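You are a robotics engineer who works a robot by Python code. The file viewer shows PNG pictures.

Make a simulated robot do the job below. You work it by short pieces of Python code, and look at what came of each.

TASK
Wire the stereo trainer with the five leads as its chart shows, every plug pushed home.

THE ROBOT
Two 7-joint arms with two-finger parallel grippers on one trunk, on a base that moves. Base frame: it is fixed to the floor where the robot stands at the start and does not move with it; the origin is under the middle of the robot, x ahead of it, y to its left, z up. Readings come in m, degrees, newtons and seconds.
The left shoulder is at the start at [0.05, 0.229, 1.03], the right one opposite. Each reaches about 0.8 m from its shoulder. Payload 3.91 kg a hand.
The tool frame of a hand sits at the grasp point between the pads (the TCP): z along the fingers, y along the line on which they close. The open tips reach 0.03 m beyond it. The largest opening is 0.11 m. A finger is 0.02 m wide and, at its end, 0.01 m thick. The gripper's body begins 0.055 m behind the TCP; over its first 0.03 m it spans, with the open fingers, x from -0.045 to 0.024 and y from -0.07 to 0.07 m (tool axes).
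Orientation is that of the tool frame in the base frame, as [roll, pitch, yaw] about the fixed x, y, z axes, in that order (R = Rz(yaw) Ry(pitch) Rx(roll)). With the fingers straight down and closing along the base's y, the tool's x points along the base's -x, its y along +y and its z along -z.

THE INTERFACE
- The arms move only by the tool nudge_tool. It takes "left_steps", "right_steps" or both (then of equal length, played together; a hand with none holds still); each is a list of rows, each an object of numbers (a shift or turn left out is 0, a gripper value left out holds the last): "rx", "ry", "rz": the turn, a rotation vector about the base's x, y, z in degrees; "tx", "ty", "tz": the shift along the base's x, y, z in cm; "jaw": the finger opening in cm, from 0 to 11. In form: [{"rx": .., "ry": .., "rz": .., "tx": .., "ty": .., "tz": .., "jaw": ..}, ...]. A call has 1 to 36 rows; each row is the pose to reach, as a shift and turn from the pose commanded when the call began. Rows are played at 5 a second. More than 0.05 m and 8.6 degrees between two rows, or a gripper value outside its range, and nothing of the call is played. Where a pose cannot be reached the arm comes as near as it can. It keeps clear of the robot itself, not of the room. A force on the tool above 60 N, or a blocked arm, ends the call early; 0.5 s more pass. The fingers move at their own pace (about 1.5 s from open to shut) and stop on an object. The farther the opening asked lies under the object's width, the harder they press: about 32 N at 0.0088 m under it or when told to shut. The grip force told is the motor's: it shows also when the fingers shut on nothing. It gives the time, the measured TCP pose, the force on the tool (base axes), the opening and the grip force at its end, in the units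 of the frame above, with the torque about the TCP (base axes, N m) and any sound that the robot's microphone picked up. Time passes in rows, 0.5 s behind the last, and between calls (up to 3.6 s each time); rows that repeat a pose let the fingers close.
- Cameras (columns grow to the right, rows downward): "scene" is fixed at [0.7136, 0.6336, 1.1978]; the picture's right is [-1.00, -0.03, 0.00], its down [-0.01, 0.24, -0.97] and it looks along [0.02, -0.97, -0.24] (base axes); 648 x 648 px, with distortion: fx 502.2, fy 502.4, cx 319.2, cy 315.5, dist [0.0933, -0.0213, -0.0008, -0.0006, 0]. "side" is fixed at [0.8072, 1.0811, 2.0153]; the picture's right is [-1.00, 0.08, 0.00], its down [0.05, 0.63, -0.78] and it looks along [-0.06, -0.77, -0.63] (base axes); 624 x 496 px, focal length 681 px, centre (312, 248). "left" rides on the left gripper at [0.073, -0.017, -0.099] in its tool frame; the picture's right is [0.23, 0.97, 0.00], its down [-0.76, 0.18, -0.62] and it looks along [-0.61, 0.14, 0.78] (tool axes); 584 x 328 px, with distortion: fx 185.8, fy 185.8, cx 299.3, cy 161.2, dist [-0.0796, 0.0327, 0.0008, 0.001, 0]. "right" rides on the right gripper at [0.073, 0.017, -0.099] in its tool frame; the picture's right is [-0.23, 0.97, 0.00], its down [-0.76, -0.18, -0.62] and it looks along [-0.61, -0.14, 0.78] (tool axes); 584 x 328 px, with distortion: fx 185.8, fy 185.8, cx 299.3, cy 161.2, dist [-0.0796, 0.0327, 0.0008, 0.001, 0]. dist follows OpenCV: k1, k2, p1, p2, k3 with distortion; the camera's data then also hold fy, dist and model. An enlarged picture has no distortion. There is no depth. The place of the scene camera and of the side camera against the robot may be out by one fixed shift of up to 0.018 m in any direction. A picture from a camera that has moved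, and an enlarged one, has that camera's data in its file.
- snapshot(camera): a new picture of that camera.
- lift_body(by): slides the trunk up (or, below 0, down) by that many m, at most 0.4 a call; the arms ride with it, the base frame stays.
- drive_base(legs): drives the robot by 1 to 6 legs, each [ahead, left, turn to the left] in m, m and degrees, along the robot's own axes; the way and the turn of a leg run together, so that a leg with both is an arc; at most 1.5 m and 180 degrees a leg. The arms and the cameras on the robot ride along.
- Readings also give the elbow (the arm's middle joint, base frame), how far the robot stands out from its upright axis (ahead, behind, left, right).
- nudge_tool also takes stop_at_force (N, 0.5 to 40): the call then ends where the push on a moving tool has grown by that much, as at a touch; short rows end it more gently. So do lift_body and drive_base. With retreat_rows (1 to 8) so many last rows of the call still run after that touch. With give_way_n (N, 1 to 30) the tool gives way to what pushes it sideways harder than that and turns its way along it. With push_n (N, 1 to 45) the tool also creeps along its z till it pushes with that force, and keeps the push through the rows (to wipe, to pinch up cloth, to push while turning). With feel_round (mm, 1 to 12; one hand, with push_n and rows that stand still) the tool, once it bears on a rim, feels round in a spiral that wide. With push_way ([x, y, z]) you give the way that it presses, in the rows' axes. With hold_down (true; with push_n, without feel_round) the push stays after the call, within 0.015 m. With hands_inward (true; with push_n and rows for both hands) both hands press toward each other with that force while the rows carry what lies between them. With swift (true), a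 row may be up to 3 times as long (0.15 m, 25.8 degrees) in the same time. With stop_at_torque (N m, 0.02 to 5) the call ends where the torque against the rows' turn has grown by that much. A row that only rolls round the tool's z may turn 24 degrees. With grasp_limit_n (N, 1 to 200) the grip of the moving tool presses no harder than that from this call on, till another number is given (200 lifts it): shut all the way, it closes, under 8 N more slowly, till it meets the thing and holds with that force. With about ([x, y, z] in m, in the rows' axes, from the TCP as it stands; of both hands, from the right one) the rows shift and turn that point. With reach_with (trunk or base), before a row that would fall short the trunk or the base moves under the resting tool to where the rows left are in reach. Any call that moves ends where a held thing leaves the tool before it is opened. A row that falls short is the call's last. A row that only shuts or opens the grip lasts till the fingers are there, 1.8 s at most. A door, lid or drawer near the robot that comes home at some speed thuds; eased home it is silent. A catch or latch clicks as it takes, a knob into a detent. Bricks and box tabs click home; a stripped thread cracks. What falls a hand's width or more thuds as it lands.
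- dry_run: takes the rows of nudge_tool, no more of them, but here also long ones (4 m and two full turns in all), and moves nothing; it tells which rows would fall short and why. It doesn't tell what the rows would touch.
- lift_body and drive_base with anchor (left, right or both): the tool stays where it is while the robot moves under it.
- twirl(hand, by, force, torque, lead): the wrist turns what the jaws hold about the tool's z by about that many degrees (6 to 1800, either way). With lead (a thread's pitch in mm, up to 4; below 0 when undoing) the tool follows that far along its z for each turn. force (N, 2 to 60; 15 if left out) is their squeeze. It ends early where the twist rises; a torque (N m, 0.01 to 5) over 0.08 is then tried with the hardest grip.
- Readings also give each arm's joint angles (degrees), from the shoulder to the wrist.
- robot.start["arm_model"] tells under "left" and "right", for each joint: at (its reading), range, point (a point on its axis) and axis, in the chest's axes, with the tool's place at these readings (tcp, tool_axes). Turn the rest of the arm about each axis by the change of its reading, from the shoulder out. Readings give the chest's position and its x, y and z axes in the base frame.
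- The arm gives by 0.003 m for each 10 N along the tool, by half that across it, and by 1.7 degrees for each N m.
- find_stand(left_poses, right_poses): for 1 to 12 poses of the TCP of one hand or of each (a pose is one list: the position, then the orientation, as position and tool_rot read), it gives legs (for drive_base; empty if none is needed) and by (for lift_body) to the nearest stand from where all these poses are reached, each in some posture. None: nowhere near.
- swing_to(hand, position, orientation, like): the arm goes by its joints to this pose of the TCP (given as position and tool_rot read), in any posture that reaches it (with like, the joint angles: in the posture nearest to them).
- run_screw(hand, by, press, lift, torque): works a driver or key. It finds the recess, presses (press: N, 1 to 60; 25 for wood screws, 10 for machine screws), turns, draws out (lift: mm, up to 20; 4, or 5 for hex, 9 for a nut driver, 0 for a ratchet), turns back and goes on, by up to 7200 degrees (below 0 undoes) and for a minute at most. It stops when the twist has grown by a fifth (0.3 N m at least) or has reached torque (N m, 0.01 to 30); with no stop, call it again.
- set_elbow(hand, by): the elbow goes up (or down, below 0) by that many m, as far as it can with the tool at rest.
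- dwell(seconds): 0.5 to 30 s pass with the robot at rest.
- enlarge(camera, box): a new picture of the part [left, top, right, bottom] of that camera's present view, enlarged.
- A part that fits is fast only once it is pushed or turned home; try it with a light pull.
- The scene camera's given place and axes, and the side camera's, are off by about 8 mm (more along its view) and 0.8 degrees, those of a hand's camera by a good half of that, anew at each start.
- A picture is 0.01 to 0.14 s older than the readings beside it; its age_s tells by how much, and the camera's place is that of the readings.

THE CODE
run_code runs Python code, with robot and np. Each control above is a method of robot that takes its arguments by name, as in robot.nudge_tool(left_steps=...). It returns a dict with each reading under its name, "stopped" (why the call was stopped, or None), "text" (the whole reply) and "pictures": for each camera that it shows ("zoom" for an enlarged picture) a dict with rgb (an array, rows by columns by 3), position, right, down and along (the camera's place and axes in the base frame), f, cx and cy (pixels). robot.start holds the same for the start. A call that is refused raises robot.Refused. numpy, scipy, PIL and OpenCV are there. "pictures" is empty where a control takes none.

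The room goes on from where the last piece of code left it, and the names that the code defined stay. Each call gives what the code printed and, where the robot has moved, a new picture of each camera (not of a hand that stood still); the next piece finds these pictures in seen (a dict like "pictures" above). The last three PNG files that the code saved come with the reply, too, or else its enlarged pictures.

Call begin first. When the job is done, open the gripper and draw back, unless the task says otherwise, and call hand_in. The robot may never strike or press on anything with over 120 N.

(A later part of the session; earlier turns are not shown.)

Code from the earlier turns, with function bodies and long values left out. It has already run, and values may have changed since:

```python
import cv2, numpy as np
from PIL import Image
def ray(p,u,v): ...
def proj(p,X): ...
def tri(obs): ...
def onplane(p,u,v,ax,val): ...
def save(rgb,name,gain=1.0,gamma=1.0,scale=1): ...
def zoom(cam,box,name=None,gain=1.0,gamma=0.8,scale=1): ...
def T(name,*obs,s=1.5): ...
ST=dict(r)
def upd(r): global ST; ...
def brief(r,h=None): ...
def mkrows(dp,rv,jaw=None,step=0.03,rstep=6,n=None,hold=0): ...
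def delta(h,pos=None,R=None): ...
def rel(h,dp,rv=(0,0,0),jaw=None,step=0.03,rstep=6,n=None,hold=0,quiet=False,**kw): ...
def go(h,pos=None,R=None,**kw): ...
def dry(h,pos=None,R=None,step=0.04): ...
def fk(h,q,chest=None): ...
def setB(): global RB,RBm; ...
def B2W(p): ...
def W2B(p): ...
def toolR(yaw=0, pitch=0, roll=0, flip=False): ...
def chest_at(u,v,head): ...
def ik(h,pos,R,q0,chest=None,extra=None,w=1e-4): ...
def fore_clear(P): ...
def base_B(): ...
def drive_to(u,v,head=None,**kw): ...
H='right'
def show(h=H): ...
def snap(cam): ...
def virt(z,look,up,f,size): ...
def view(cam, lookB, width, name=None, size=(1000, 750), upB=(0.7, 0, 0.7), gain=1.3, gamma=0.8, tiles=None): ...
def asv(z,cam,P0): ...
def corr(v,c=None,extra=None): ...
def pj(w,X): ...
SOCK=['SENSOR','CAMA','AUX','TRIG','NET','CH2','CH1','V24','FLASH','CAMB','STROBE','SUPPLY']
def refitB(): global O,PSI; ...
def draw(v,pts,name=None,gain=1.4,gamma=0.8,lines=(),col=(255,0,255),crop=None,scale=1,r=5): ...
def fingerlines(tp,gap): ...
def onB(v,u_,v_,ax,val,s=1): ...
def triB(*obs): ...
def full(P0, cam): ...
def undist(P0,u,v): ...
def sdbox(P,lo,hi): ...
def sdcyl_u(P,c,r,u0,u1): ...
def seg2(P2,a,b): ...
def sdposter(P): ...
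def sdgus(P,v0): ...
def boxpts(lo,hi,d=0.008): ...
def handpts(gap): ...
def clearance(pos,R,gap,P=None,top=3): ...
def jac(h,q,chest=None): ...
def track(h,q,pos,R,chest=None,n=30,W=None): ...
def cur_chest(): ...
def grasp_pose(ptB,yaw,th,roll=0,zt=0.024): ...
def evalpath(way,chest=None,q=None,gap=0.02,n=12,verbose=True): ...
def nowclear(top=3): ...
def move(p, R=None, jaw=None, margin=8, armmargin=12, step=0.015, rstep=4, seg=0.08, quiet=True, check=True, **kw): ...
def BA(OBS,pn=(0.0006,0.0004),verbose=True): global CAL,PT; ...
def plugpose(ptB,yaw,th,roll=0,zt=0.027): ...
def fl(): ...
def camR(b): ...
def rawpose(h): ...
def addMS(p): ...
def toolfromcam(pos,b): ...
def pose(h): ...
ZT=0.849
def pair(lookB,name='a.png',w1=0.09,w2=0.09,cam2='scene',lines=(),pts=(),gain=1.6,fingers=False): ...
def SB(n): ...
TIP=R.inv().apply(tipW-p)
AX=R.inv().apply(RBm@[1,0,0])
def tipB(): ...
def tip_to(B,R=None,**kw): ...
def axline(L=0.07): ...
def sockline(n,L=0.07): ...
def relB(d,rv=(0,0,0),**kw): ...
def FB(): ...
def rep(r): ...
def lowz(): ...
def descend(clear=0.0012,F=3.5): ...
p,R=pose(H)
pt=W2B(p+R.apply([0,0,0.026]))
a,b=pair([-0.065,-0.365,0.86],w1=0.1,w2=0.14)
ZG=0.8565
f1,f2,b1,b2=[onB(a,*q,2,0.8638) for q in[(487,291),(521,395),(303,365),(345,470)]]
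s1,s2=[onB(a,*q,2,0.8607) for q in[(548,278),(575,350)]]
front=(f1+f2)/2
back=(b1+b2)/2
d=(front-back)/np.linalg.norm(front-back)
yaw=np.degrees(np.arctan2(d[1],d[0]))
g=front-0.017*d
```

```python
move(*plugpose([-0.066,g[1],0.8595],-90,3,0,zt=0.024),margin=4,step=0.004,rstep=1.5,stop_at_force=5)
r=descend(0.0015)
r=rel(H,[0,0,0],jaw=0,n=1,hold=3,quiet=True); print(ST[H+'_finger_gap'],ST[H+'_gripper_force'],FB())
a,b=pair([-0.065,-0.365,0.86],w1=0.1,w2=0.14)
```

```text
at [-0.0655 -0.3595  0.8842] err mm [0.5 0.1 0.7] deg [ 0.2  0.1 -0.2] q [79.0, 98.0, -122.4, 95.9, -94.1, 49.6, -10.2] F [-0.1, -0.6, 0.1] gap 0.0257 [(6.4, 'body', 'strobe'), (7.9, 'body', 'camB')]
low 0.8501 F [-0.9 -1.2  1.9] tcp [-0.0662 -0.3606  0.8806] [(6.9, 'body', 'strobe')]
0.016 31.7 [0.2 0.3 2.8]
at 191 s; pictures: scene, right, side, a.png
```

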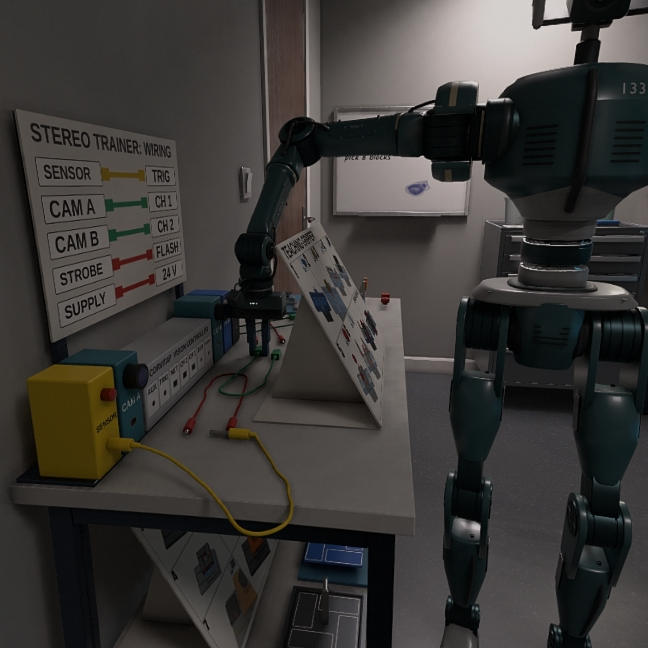

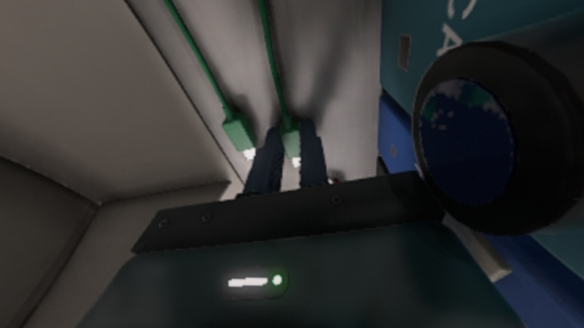

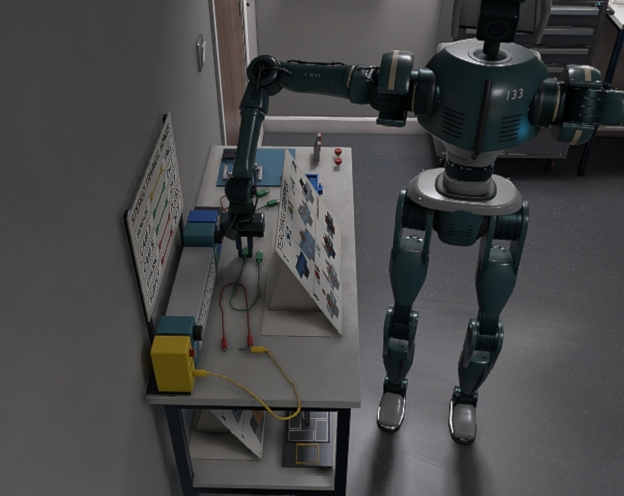

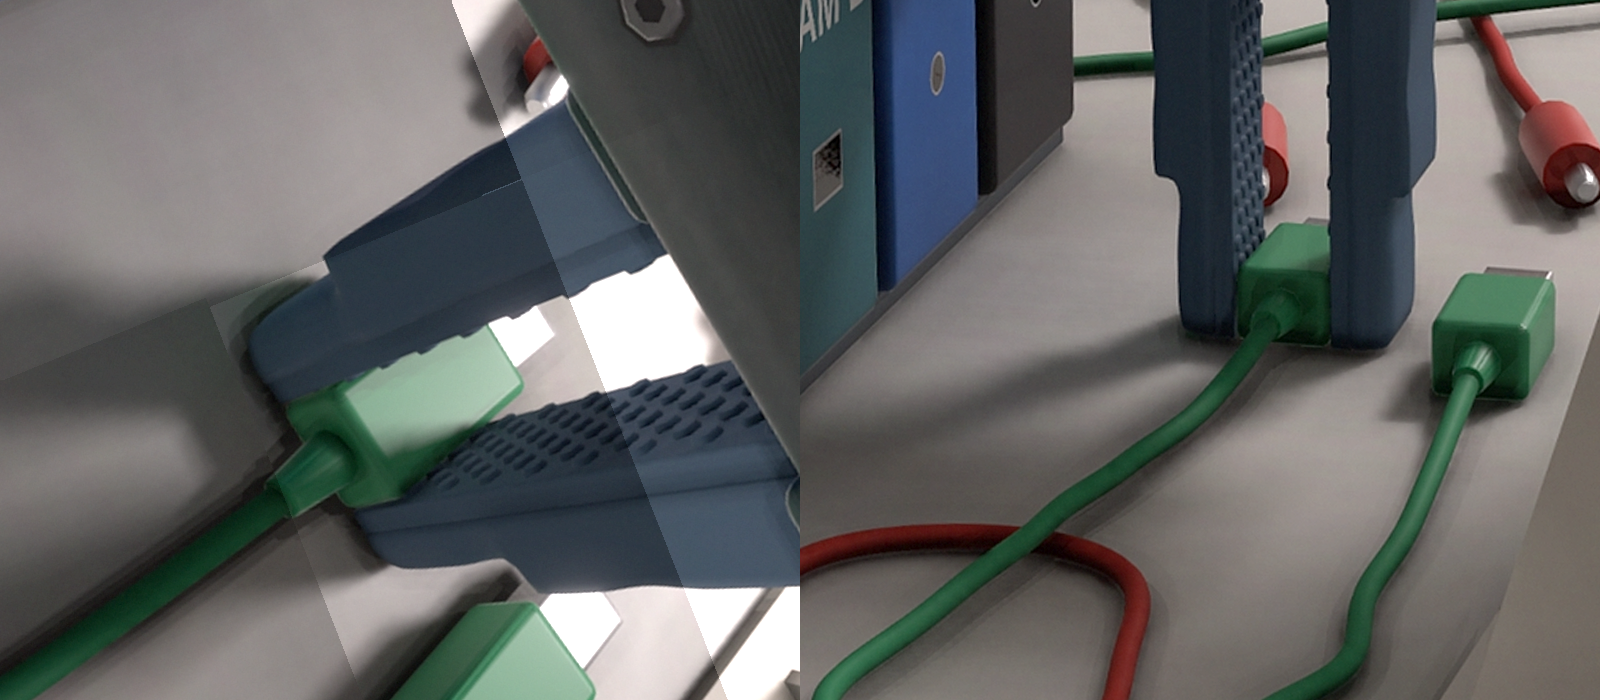

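```python
def settip(tipB_,yaw):
    global TIP,AX
    p,R=pose(H); TIP=R.inv().apply(B2W(tipB_)-p); print('TIP',TIP); TIP[1]=0
    AX=R.inv().apply(RBm@[np.cos(np.radians(yaw)),np.sin(np.radians(yaw)),0]); AX[1]=0; AX/=np.linalg.norm(AX); print('pitch in hand',np.degrees(np.arctan2(AX[2],-AX[0])))
settip([-0.066,-0.3897,ZG+0.0005],-90)
tip_to([-0.075,-0.39,0.92],toolR(-90,3),margin=4,step=0.008)
tip_to([-0.07,-0.36,1.10],toolR(-90,3))
tip_to([-0.015,-0.2,1.12],toolR(0,3))
```

```text
TIP [-0.028   0.0002  0.025 ]
pitch in hand 2.808146788861913
at [-0.0751 -0.3597  0.9432] err mm [-0.1  1.1 -0.3] deg [-0.2 -0.1 -0.1] q [80.5, 106.3, -111.6, 104.8, -96.4, 62.8, -9.5] F [-0.3, -0.3, -0.8] gap 0.016 [(21.6, 'body', 'strobe'), (22.9, 'body', 'camB')]
at [-0.0695 -0.3321  1.1228] err mm [ 0.5 -1.4 -0.7] deg [ 0.1  0.  -0.1] q [89.1, 108.9, -83.7, 107.6, -88.6, 97.8, -10.8] F [-0.8, -0.3, -0.5] gap 0.016 [(72.0, 'body', 'poster'), (78.6, 'fingers', 'poster')]
at [-0.0443 -0.2001  1.1438] err mm [-0.  -0.1  0.3] deg [ 0.  -0.1  0. ] q [90.6, 85.7, -81.9, 87.3, -93.6, 98.2, -98.5] F [0.8, -0.3, 0.2] gap 0.0161 [(85.4, 'body', 'chart'), (97.2, 'wrist', 'chart')]
at 204 s; pictures: scene, right, side
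```

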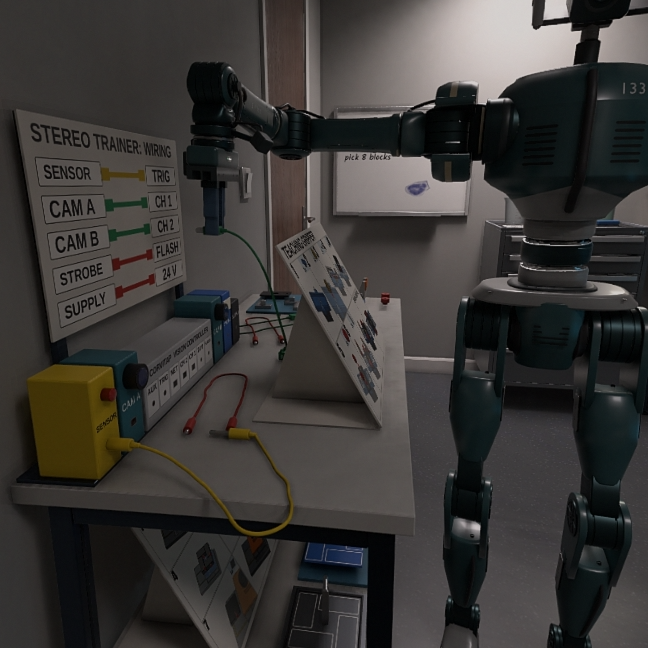

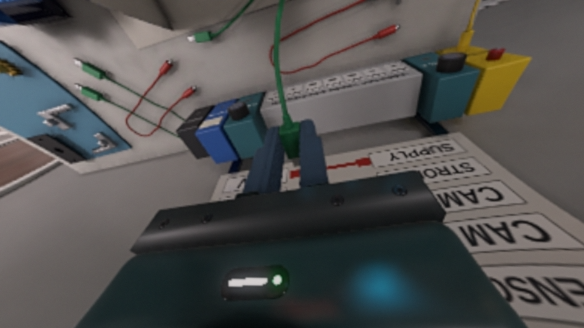

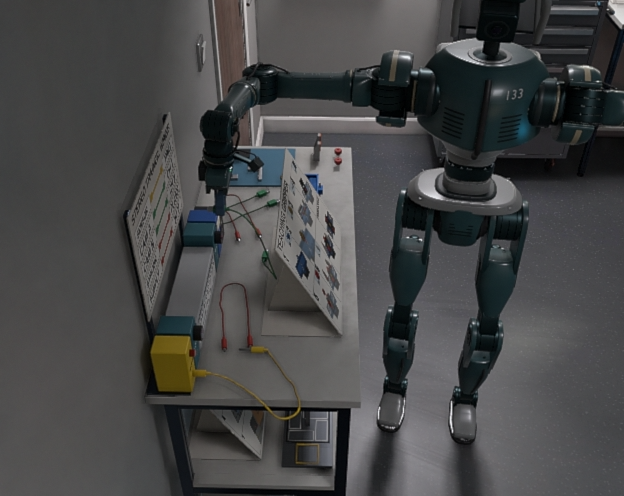

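```python
tip_to([-0.012,-0.2,1.03],toolR(0,3))
tip_to([-0.012,-0.19,0.93],toolR(0,3))
```

```text
at [-0.041  -0.2019  1.0522] err mm [ 0.3 -1.9 -1.3] deg [-0.   0.5  0.4] q [80.2, 85.9, -87.4, 86.3, -92.9, 82.5, -99.2] F [-1.0, -0.3, -0.4] gap 0.0161 [(36.1, 'camera', 'poster'), (72.9, 'camera', 'gusN')]
at [-0.0401 -0.1909  0.9539] err mm [ 1.1 -0.9  0.5] deg [ 0.  -0.1 -0.1] q [74.0, 79.1, -97.4, 79.0, -91.8, 66.3, -98.4] F [0.4, -0.5, -0.5] gap 0.0161 [(28.5, 'fingers', 'ctrl'), (33.7, 'camera', 'gusN')]
at 209 s; pictures: scene, right, side
```

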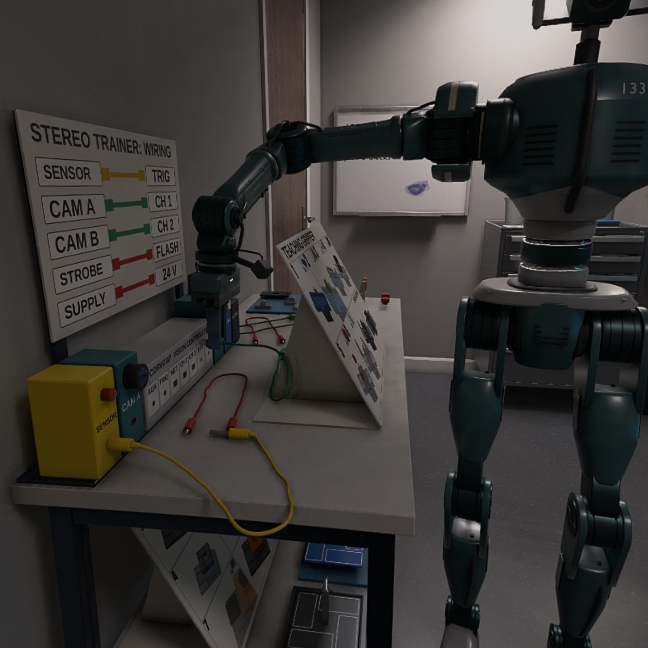

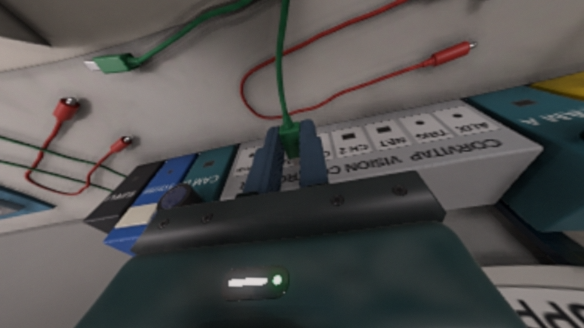

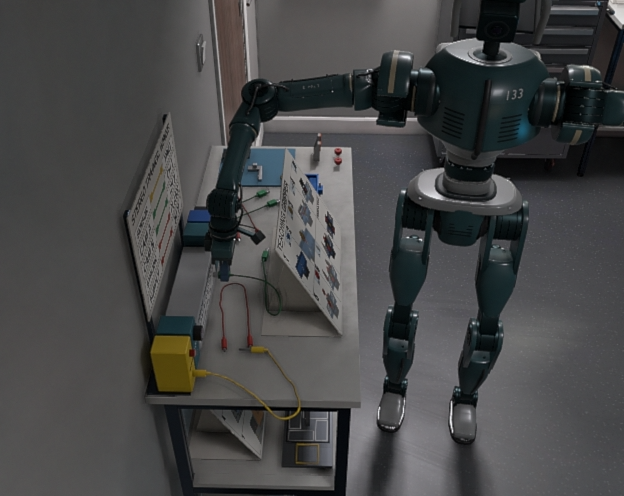

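```python
def shell_lines(c,ax,lat,up,w=0.0117,h=0.008,L=0.012):
    C=[c+lat*a*w/2+up*b*h/2 for a,b in((1,1),(1,-1),(-1,-1),(-1,1),(1,1))]
    return [C]+[[x,x-ax*L] for x in C[:4]]
def heldlines(kind):
    p,R=pose(H); c=p+R.apply(TIP); ax=R.apply(AX); lat=R.apply([0,1,0]); up=np.cross(ax,lat)
    if kind=='g': return shell_lines(c,ax,lat,up)
    return [[c,c-ax*0.045]]
def check(n,kind,w=0.07):
    s=SB(n)
    a=view('right',s+[-0.01,0,0],0.16,size=(1200,600),upB=(0.3,0,1))
    b=view('scene',s+[-0.018,0,0],w,size=(700,600),upB=(0,0,1)); c=view('side',s+[-0.018,0,0],w,size=(700,600),upB=(0,-1,0.5))
    draw(a,[PT[k] for k in SOCK],'a.png',lines=heldlines(kind),gain=1.6)
    Image.fromarray(np.hstack([draw(x,[PT[n]],lines=heldlines(kind),gain=1.7) for x in(b,c)])).save('b.png')
    print('tip-socket mm',((tipB()-s)*1000).round(1)); return a,b,c
tip_to(SB('CH2')+[-0.012,0,0.01],toolR(0,3))
tip_to(SB('CH2')+[-0.006,0,0],toolR(0,3),step=0.004)
a,b,c=check('CH2','g')
```

```text
at [-0.0443 -0.1402  0.9223] err mm [-3.  -0.2 -0.9] deg [-0.  -0.   0.4] q [71.0, 67.8, -96.9, 65.7, -89.6, 64.0, -101.0] F [0.1, -0.4, -0.2] gap 0.016 [(27.7, 'body', 'ctrl'), (28.5, 'camera', 'gusN')]
at [-0.0356 -0.1402  0.9143] err mm [-0.3 -0.2  1.2] deg [ 0.1 -0.  -0.1] q [69.8, 66.5, -96.7, 62.1, -88.4, 63.2, -102.9] F [-0.2, 0.0, -0.1] gap 0.016 [(19.2, 'body', 'ctrl'), (24.0, 'fingers', 'ctrl')]
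tip-socket mm [-6.3 -0.2  1.2]
at 211 s; pictures: scene, right, side, a.png, b.png
```

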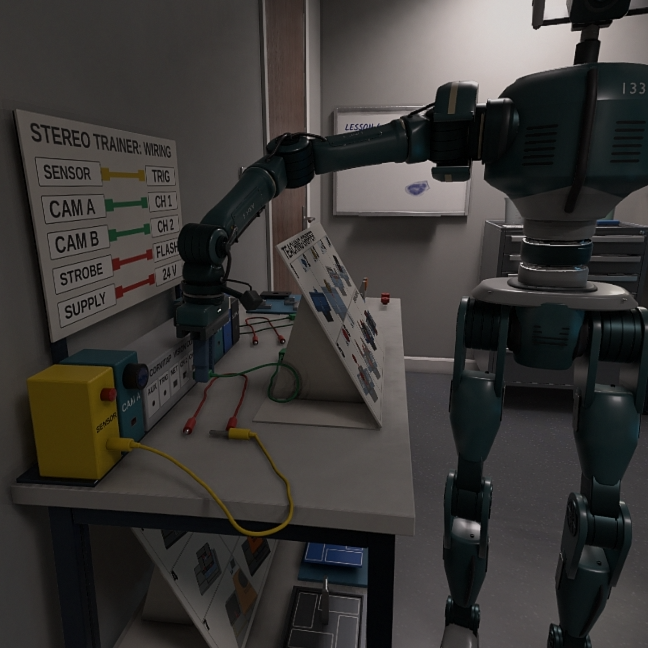

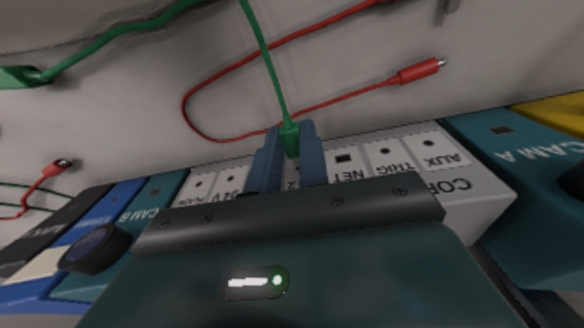

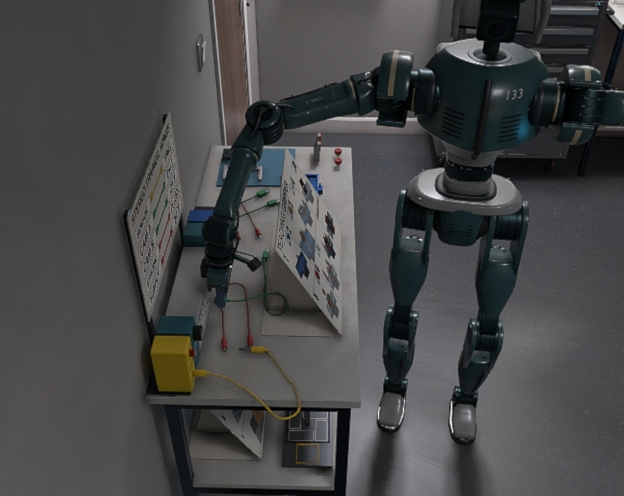

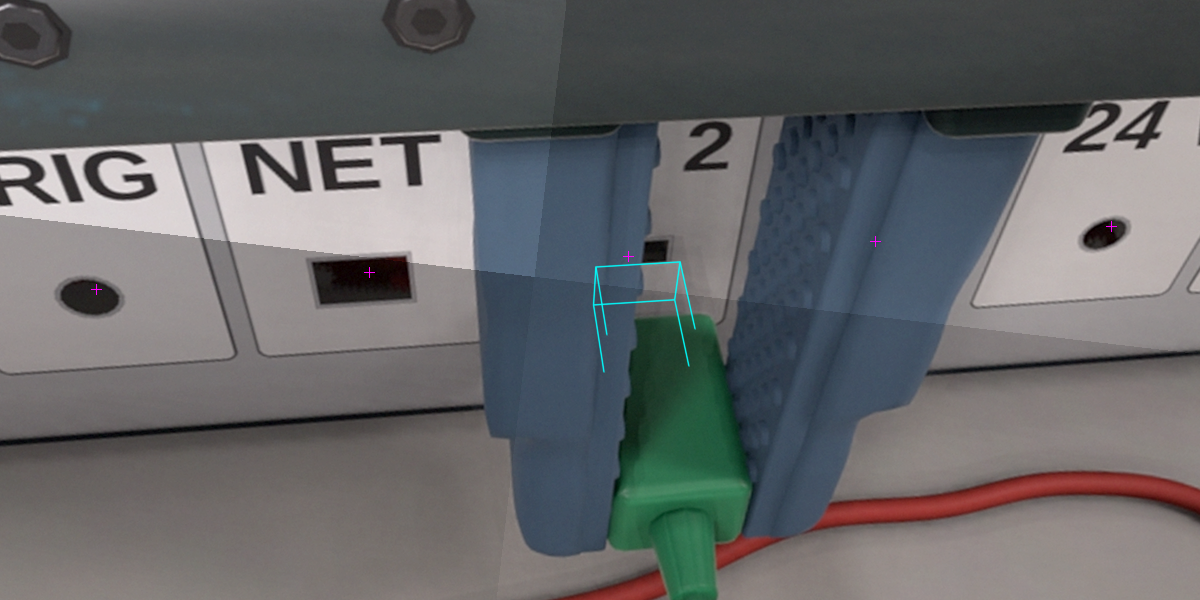

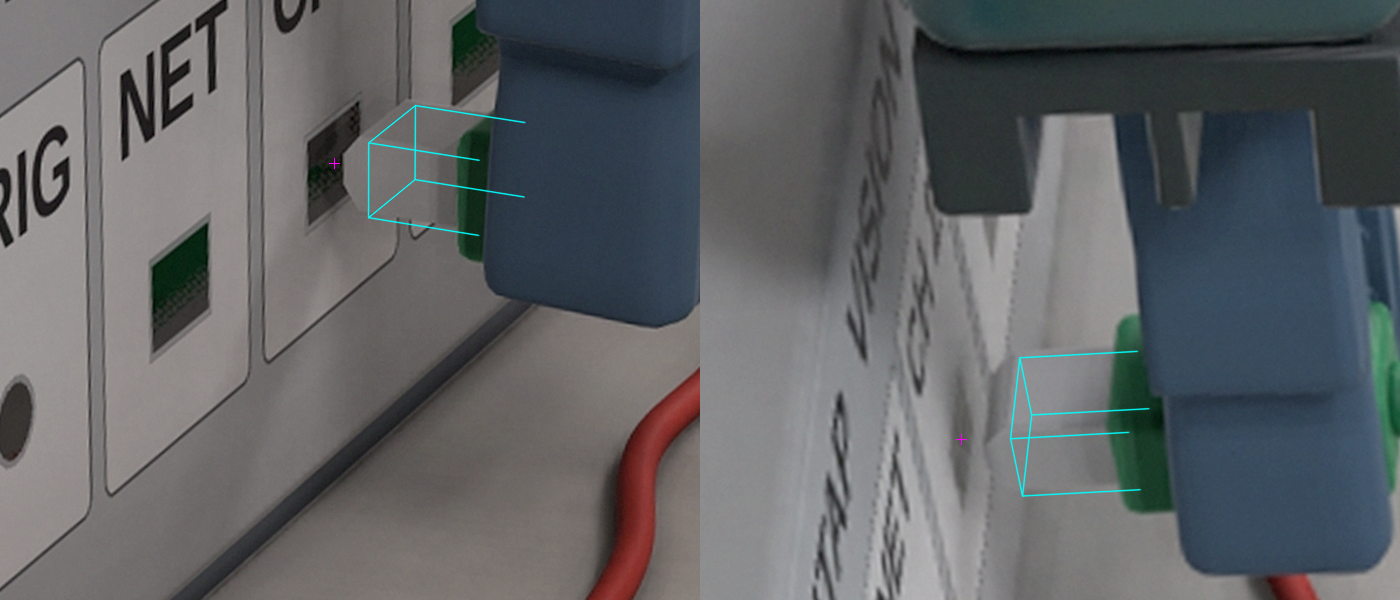

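```python
def push(nmax=10,Fstop=18,d=0.0018,relief=True):
    snap_=False
    for i in range(nmax):
        F=FB(); lat=np.zeros(3)
        if relief:
            if abs(F[1])>2.5: lat[1]=np.clip(F[1]*0.00012,-0.0005,0.0005)
            fz=F[2]+0.3*F[0]*np.sin(np.radians(TH))/0.375
            if abs(fz)>2.5: lat[2]=np.clip(fz*0.00012,-0.0005,0.0005)
        r=relB(np.array([d,0,0])+lat,n=2,hold=2,quiet=True); rep(r)
        snap_|='heard' in r['text']
        if FB()[0]<-Fstop: break
    return snap_
TH=3
r=relB([0.0,0.001,-0.0013],n=2,quiet=True); rep(r)
r=relB([0.009,0,0],n=12,stop_at_force=5,quiet=True); rep(r)
b=view('scene',SB('CH2')+[-0.018,0,0],0.07,size=(700,600),upB=(0,0,1)); draw(b,[],'a.png',gain=1.7)
```

```text
tip [-0.0048 -0.1397  0.8907] F [-0.1  1.1 -0.1] gap 0.016 []
t 214.8 stopped: stopped in row 11 (right hand): the force on the tool changed by as much as was asked; the commanded pose now lies on the row's line, as far along as the tool got
  right [0.9406, -0.1344, 0.9142] [-179.6, 2.7, 173.4] F [-1.1, -3.1, 0.6] gap 0.016 gf 31.7 q [69.5, 65.2, -96.2, 58.7, -87.2, 63.9, -105.1] elb [0.8083, -0.3761, 1.2334]
  # right joints allow a turn about the tool's z of: [270.0, -60.0]
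  # stops so far: 1
  # stopped in row 11 (right hand): the force on the tool changed by as much as was asked; the commanded pose now lies on the row's line, as far along as the tool got
tip [ 0.001  -0.1395  0.8893] F [-0.8 -3.2  0.6] gap 0.016 ["stopped in row 11 (right hand): the force on the tool changed by as much as was asked; the commanded pose now lies on the row's line, as far along as the tool got"]
at 215 s; pictures: scene, right, side, a.png
```

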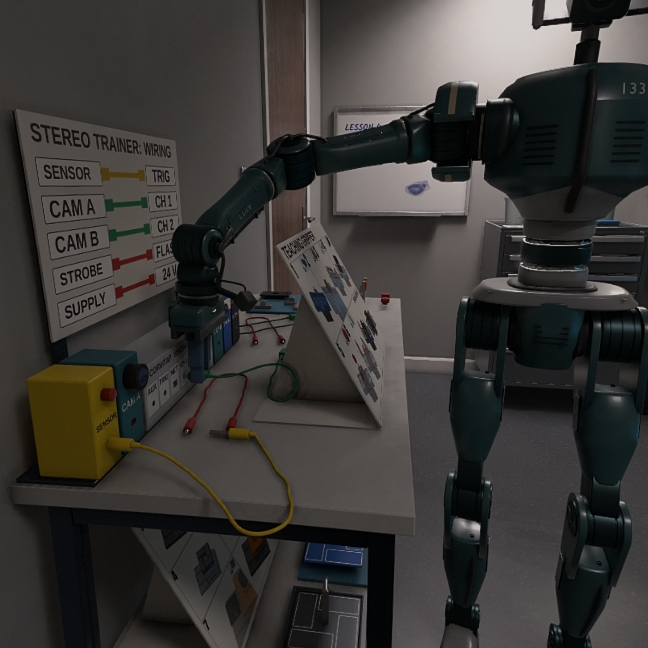

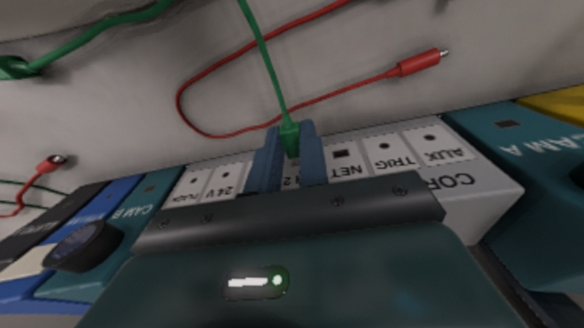

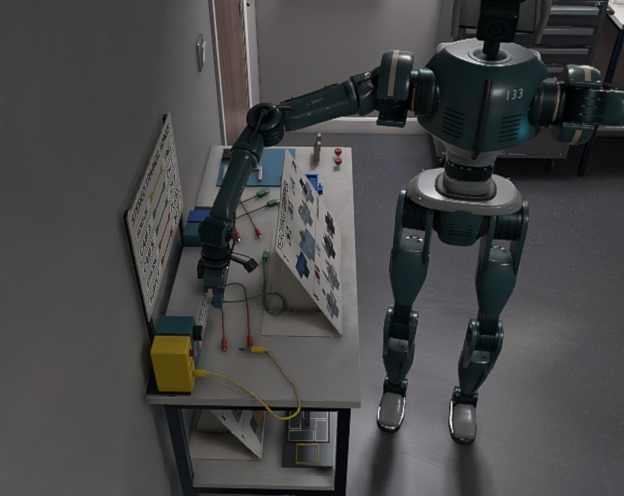

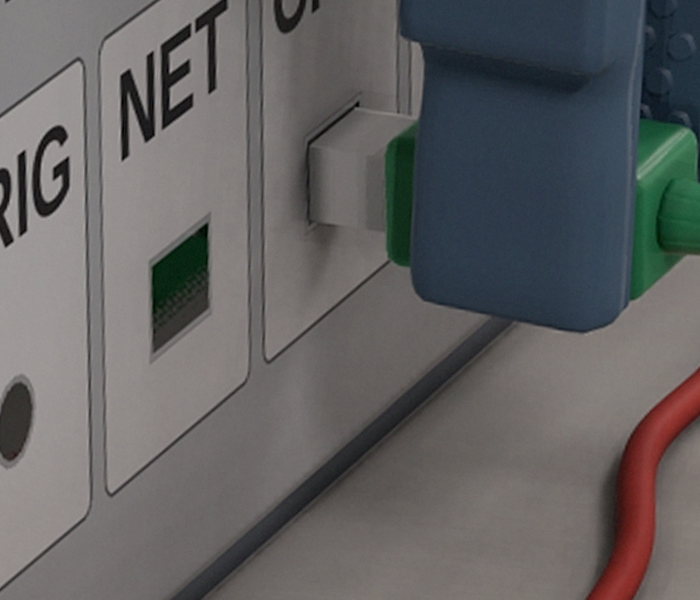

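```python
print(push(12))
b=view('scene',SB('CH2')+[-0.018,0,0],0.07,size=(700,600),upB=(0,0,1)); draw(b,[],'a.png',gain=1.7)
```

```text
tip [ 0.0005 -0.1397  0.8901] F [-3.9 -3.9  0.2] gap 0.016 []
tip [ 0.0031 -0.139   0.8898] F [-3.7 -2.5 -0.9] gap 0.016 []
tip [ 0.0031 -0.1387  0.8901] F [-4.8 -2.1 -1.9] gap 0.016 []
tip [ 0.0048 -0.1387  0.89  ] F [-7.  -1.8 -0.6] gap 0.016 []
tip [ 0.0056 -0.1387  0.8905] F [-8.2 -1.8 -0.2] gap 0.016 []
tip [ 0.0057 -0.1393  0.8895] F [-10.4  -2.3  -0.9] gap 0.016 []
tip [ 0.0058 -0.1393  0.8912] F [-13.3  -2.6  -0.7] gap 0.016 []
tip [ 0.0091 -0.1386  0.8909] F [-9.4 -3.8  1.3] gap 0.016 ['heard: snap']
tip [ 0.0103 -0.139   0.8897] F [-11.6  -3.4  -1.3] gap 0.016 []
tip [ 0.0094 -0.1393  0.889 ] F [-15.4  -3.4  -1.3] gap 0.016 []
tip [ 0.0096 -0.139   0.8902] F [-18.3  -2.8  -0.3] gap 0.016 []
True
at 225 s; pictures: scene, right, side, a.png
```

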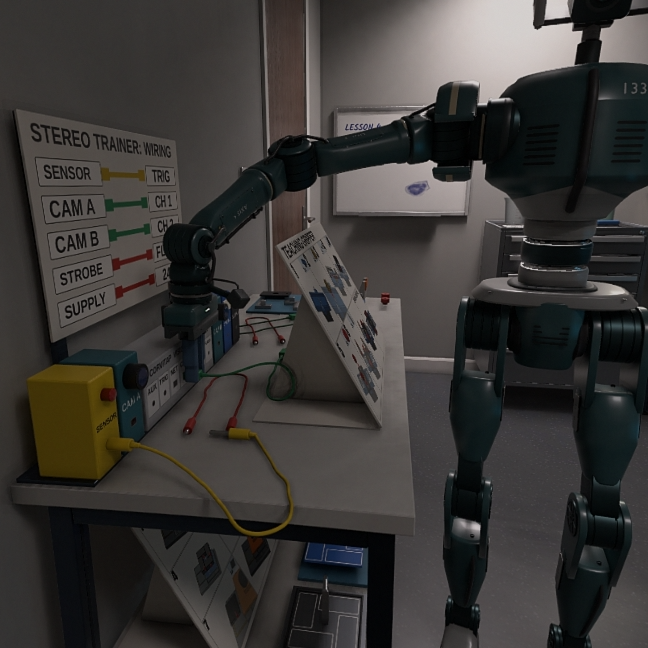

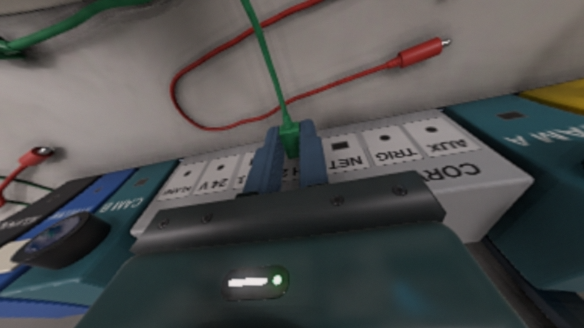

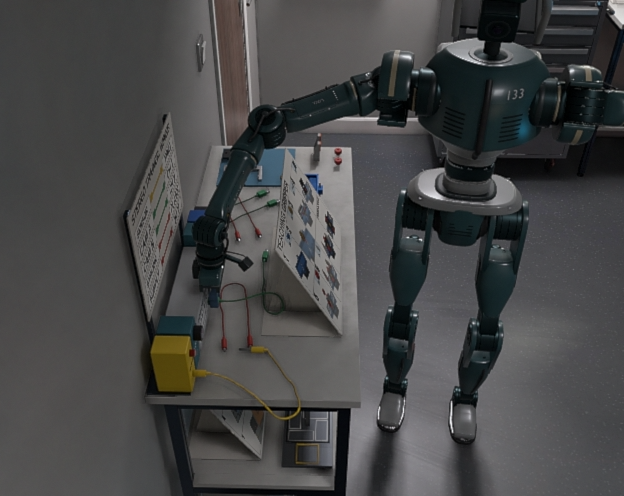

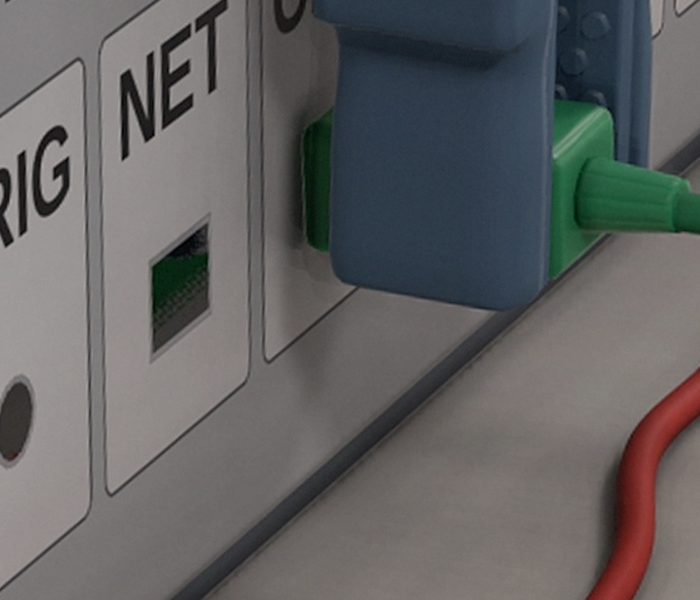

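```python
def release(jaw=2.5,pull=2.5):
    u0=tipB()[0]
    for i in range(8):
        F=FB()
        if F[0]>pull: break
        d=-np.clip((pull+0.8-F[0])/2600,0.0006,0.005)
        r=relB([d,np.clip(F[1]*0.0001,-0.0004,0.0004),np.clip(F[2]*0.00005,-0.0003,0.0003)],n=2,hold=3,quiet=True); rep(r)
    print('moved under pull mm %.1f'%((tipB()[0]-u0)*1000))
    r=relB([0.0015,0,0],n=1,hold=2,quiet=True); rep(r)
    r=rel(H,[0,0,0],jaw=jaw,n=1,hold=2,quiet=True); rep(r)
release()
p,R=pose(H)
move(p+RBm@[-0.008,0,0.03],R,margin=3,step=0.006)
move(*plugpose([-0.055,-0.24,0.96],-30,3))
move(*plugpose([-0.085,-0.30,0.96],-90,10))
a=view('right',[-0.11,-0.33,0.857],0.2,'a.png',size=(1100,800),upB=(1,0,0),gain=1.5)
b=view('scene',SB('CH2')+[-0.07,-0.03,0],0.2,'b.png',size=(1100,700),upB=(0,0,1),gain=1.7)
```

```text
tip [ 0.0101 -0.1385  0.8903] F [-9.  -0.2 -0.8] gap 0.016 []
tip [ 0.0103 -0.1392  0.8896] F [-2.1  0.5 -1.4] gap 0.016 []
tip [ 0.01   -0.1393  0.8887] F [ 2.5  2.7 -1. ] gap 0.016 []
tip [ 0.0098 -0.1392  0.8912] F [ 4.7  4.9 -1. ] gap 0.016 []
moved under pull mm 0.2
tip [ 0.0098 -0.1391  0.8912] F [3.6 4.  1.2] gap 0.016 []
tip [ 0.0102 -0.139   0.8948] F [-0.2  0.1 -0.1] gap 0.0248 []
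at [-0.0277 -0.141   0.943 ] err mm [-0.8 -1.9 -5.4] deg [-0.1  0.  -0.1] q [72.1, 68.5, -94.6, 63.3, -88.8, 67.4, -104.4] F [0.2, 0.8, 0.8] gap 0.0248 [(16.1, 'fingers', 'ctrl'), (47.1, 'camera', 'gusN')]
at [-0.0569 -0.2377  0.986 ] err mm [-0.7  1.5 -1. ] deg [-0.  -0.1  0.2] q [73.1, 89.4, -93.0, 92.1, -93.9, 71.4, -65.9] F [-0.1, 0.6, 0.6] gap 0.0248 [(31.8, 'camera', 'poster'), (35.7, 'fingers', 'ctrl')]
at [-0.0835 -0.2952  0.9884] err mm [1.5 0.1 1.8] deg [-0.  -0.1  0. ] q [69.0, 94.6, -91.1, 100.3, -93.1, 78.0, -3.3] F [-0.9, -0.3, 0.0] gap 0.0248 [(37.8, 'body', 'poster'), (42.2, 'fingers', 'camB')]
at 241 s; pictures: scene, right, left, side, a.png, b.png
```

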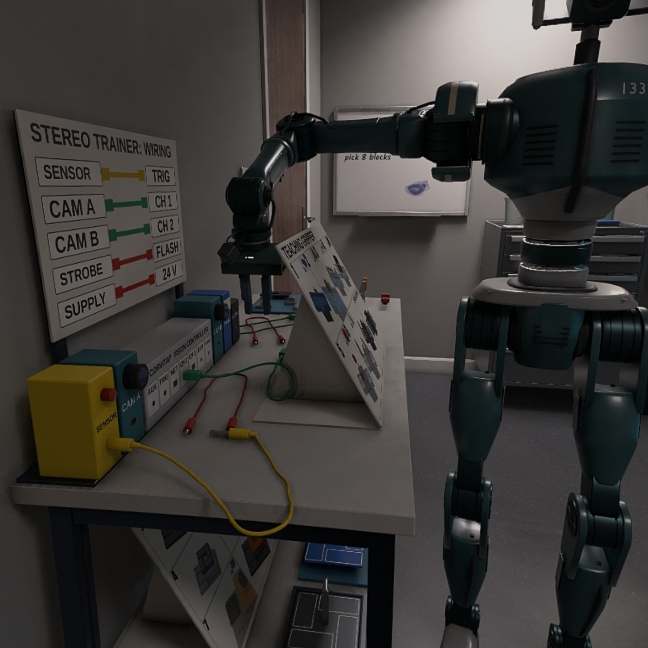

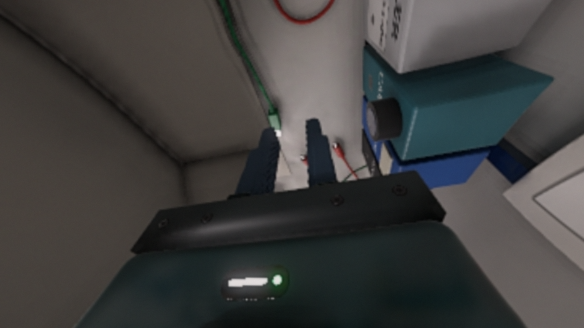

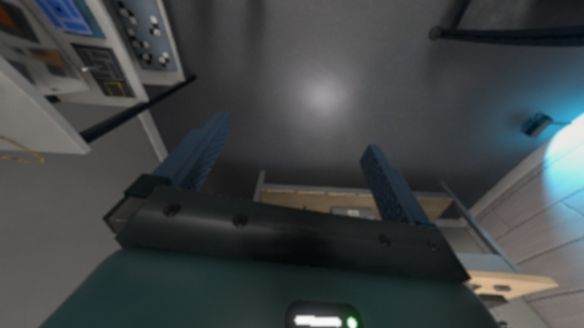

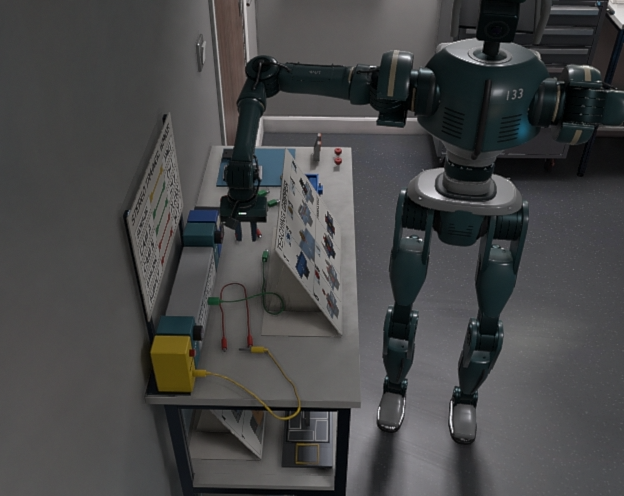

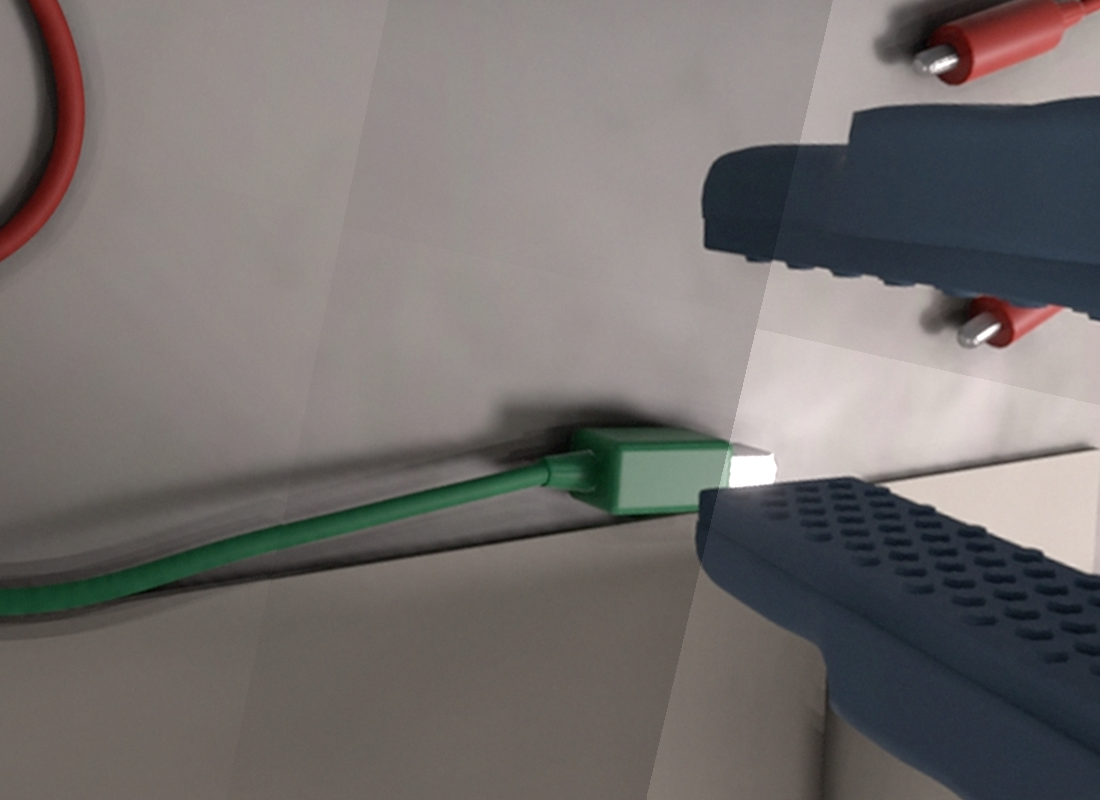

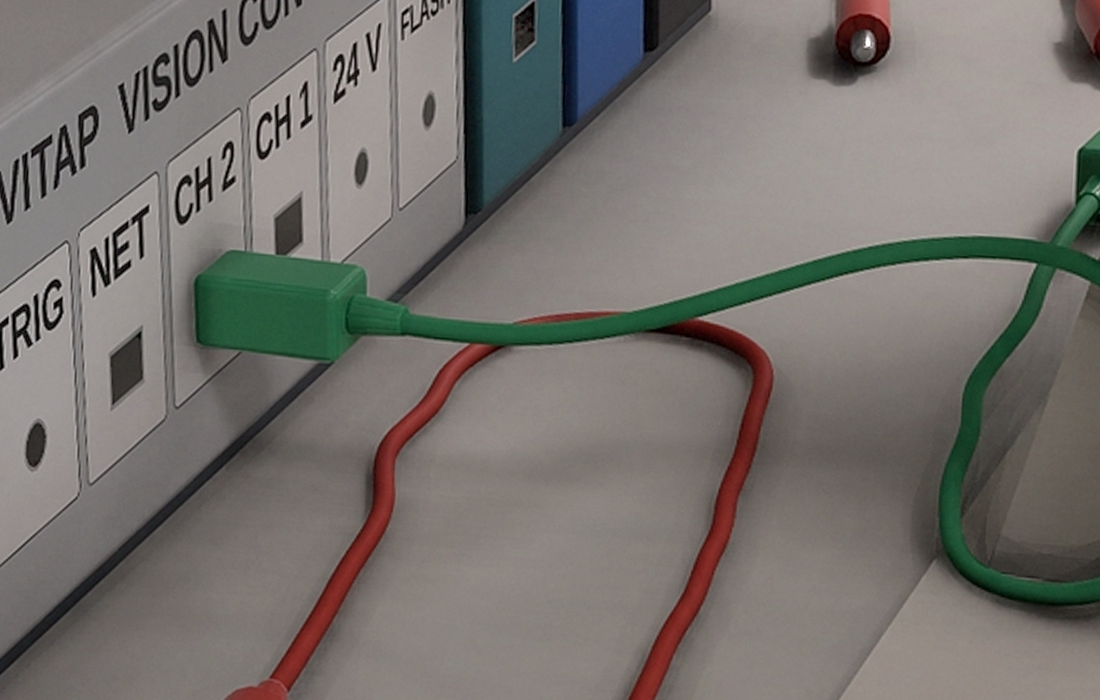

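```python
move(*plugpose([-0.088,-0.335,0.93],-90,10),jaw=6)
a=view('right',[-0.12,-0.345,0.857],0.08,size=(800,700),upB=(1,0,0))
b=view('side',[-0.12,-0.335,0.857],0.08,size=(700,700),upB=(0,-1,0.5))
Image.fromarray(np.hstack([draw(a,[],gain=1.2),draw(b,[],gain=1.5)])).save('a.png')
c=view('side',[-0.12,-0.2,0.87],0.3,'b.png',size=(800,800),upB=(0,-1,0.5),gain=1.5)
print(ST['chest position'],ST['trunk travel left (down, up)'])
```

```text
at [-0.0885 -0.3305  0.954 ] err mm [-0.5 -0.2 -2.6] deg [ 0.  -0.1  0. ] q [66.6, 98.3, -96.4, 103.4, -94.6, 70.4, -3.3] F [0.8, 0.1, -0.2] gap 0.0596 [(25.5, 'fingers', 'camB'), (35.1, 'wrist', 'poster')]
[0.2728, -0.4193, 1.2818] [-0.506, -0.003]
at 242 s; pictures: scene, right, side, a.png, b.png
```

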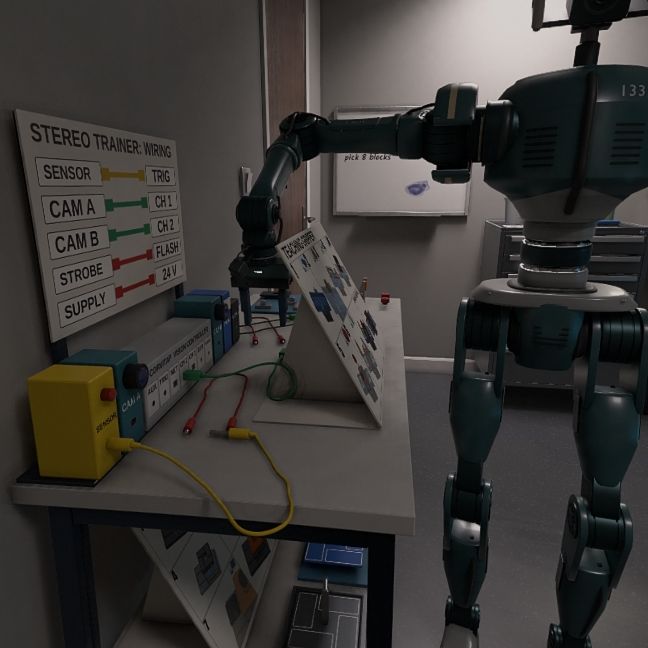

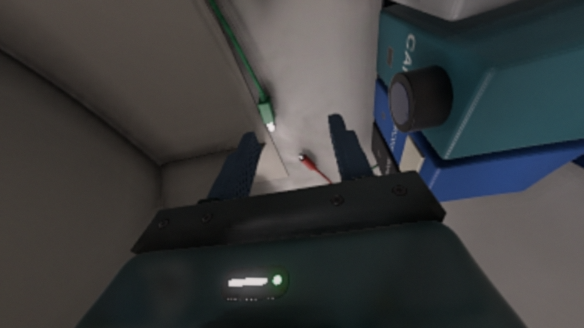

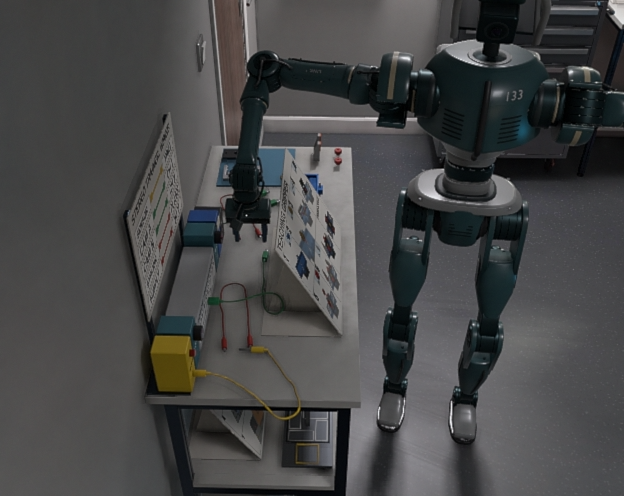

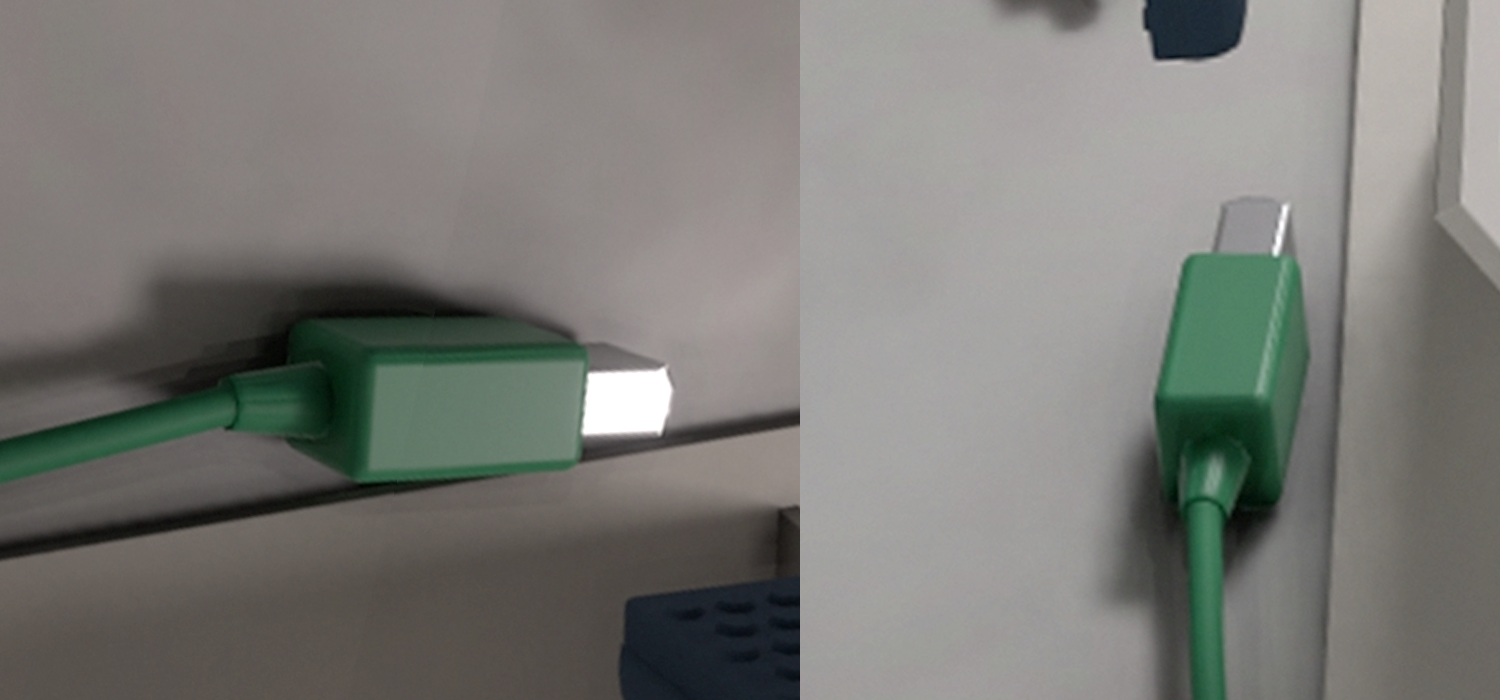

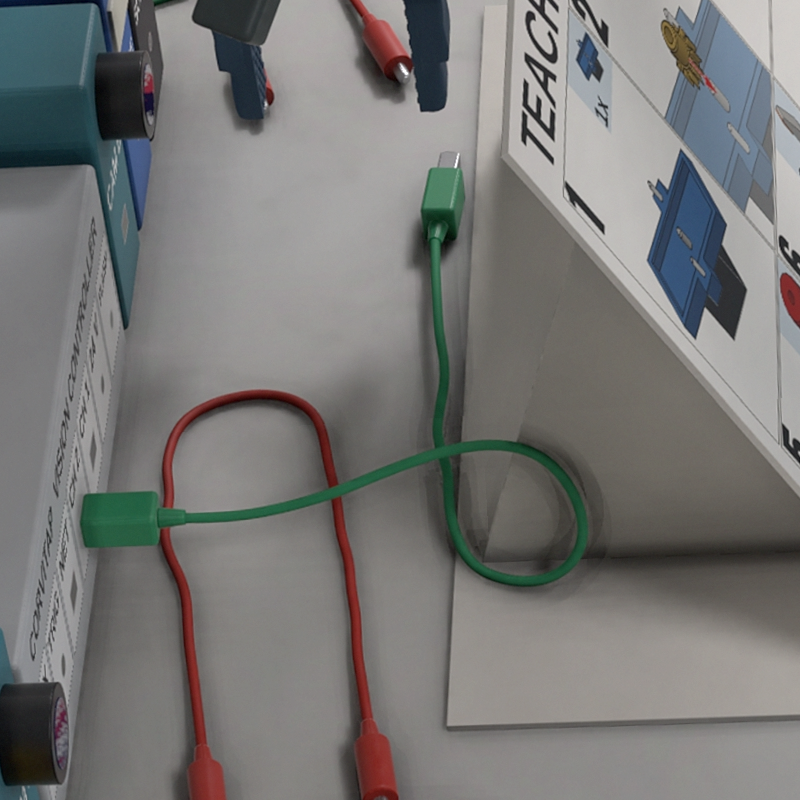

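```python
def boxplug(v,fr,bk,z,s=1):
    F=np.mean([onB(v,*q,2,z,s) for q in fr],0); Bk=np.mean([onB(v,*q,2,z,s) for q in bk],0)
    d=(F-Bk)/np.linalg.norm(F-Bk); yaw=np.degrees(np.arctan2(d[1],d[0]))
    print('front',F,'back',Bk,'len %.4f'%np.linalg.norm(F-Bk),'w %.4f'%np.linalg.norm(onB(v,*fr[0],2,z,s)-onB(v,*fr[1],2,z,s)),'yaw %.1f'%yaw); return F,d,yaw
F,d,yaw=boxplug(a,[(586,345),(580,465)],[(368,350),(361,480)],ZT+0.0165)
print(triB((a,368,350),(b,1160-800,398)),triB((a,586,345),(b,1187-800,256)))
g=F-0.014*d
for roll in(0,-5,-8):
    p,R=plugpose([g[0],g[1],0.86],yaw,5,roll,zt=0.024); q=track(H,ST[H+'_joint angles'],p,R,n=8)[-1][0]; print(roll,clearance(p,R,0.025,fk(H,q)[0]))
```

```text
front [-0.1222 -0.3614  0.8655] back [-0.1198 -0.3356  0.8655] len 0.0259 w 0.0129 yaw -95.3
(array([-0.1137, -0.3361,  0.8666]), [0.9, 0.9]) (array([-0.116 , -0.3614,  0.8666]), [0.7, 0.7])
0 [(8.4, 'forearm', 'poster'), (16.3, 'body', 'gusF'), (16.7, 'wrist', 'poster')]
-5 [(16.3, 'body', 'gusF'), (21.6, 'forearm', 'poster'), (33.2, 'wrist', 'poster')]
-8 [(17.6, 'body', 'gusF'), (27.0, 'body', 'camB'), (29.5, 'forearm', 'poster')]
at 242 s; pictures: none, as the robot has not moved
```

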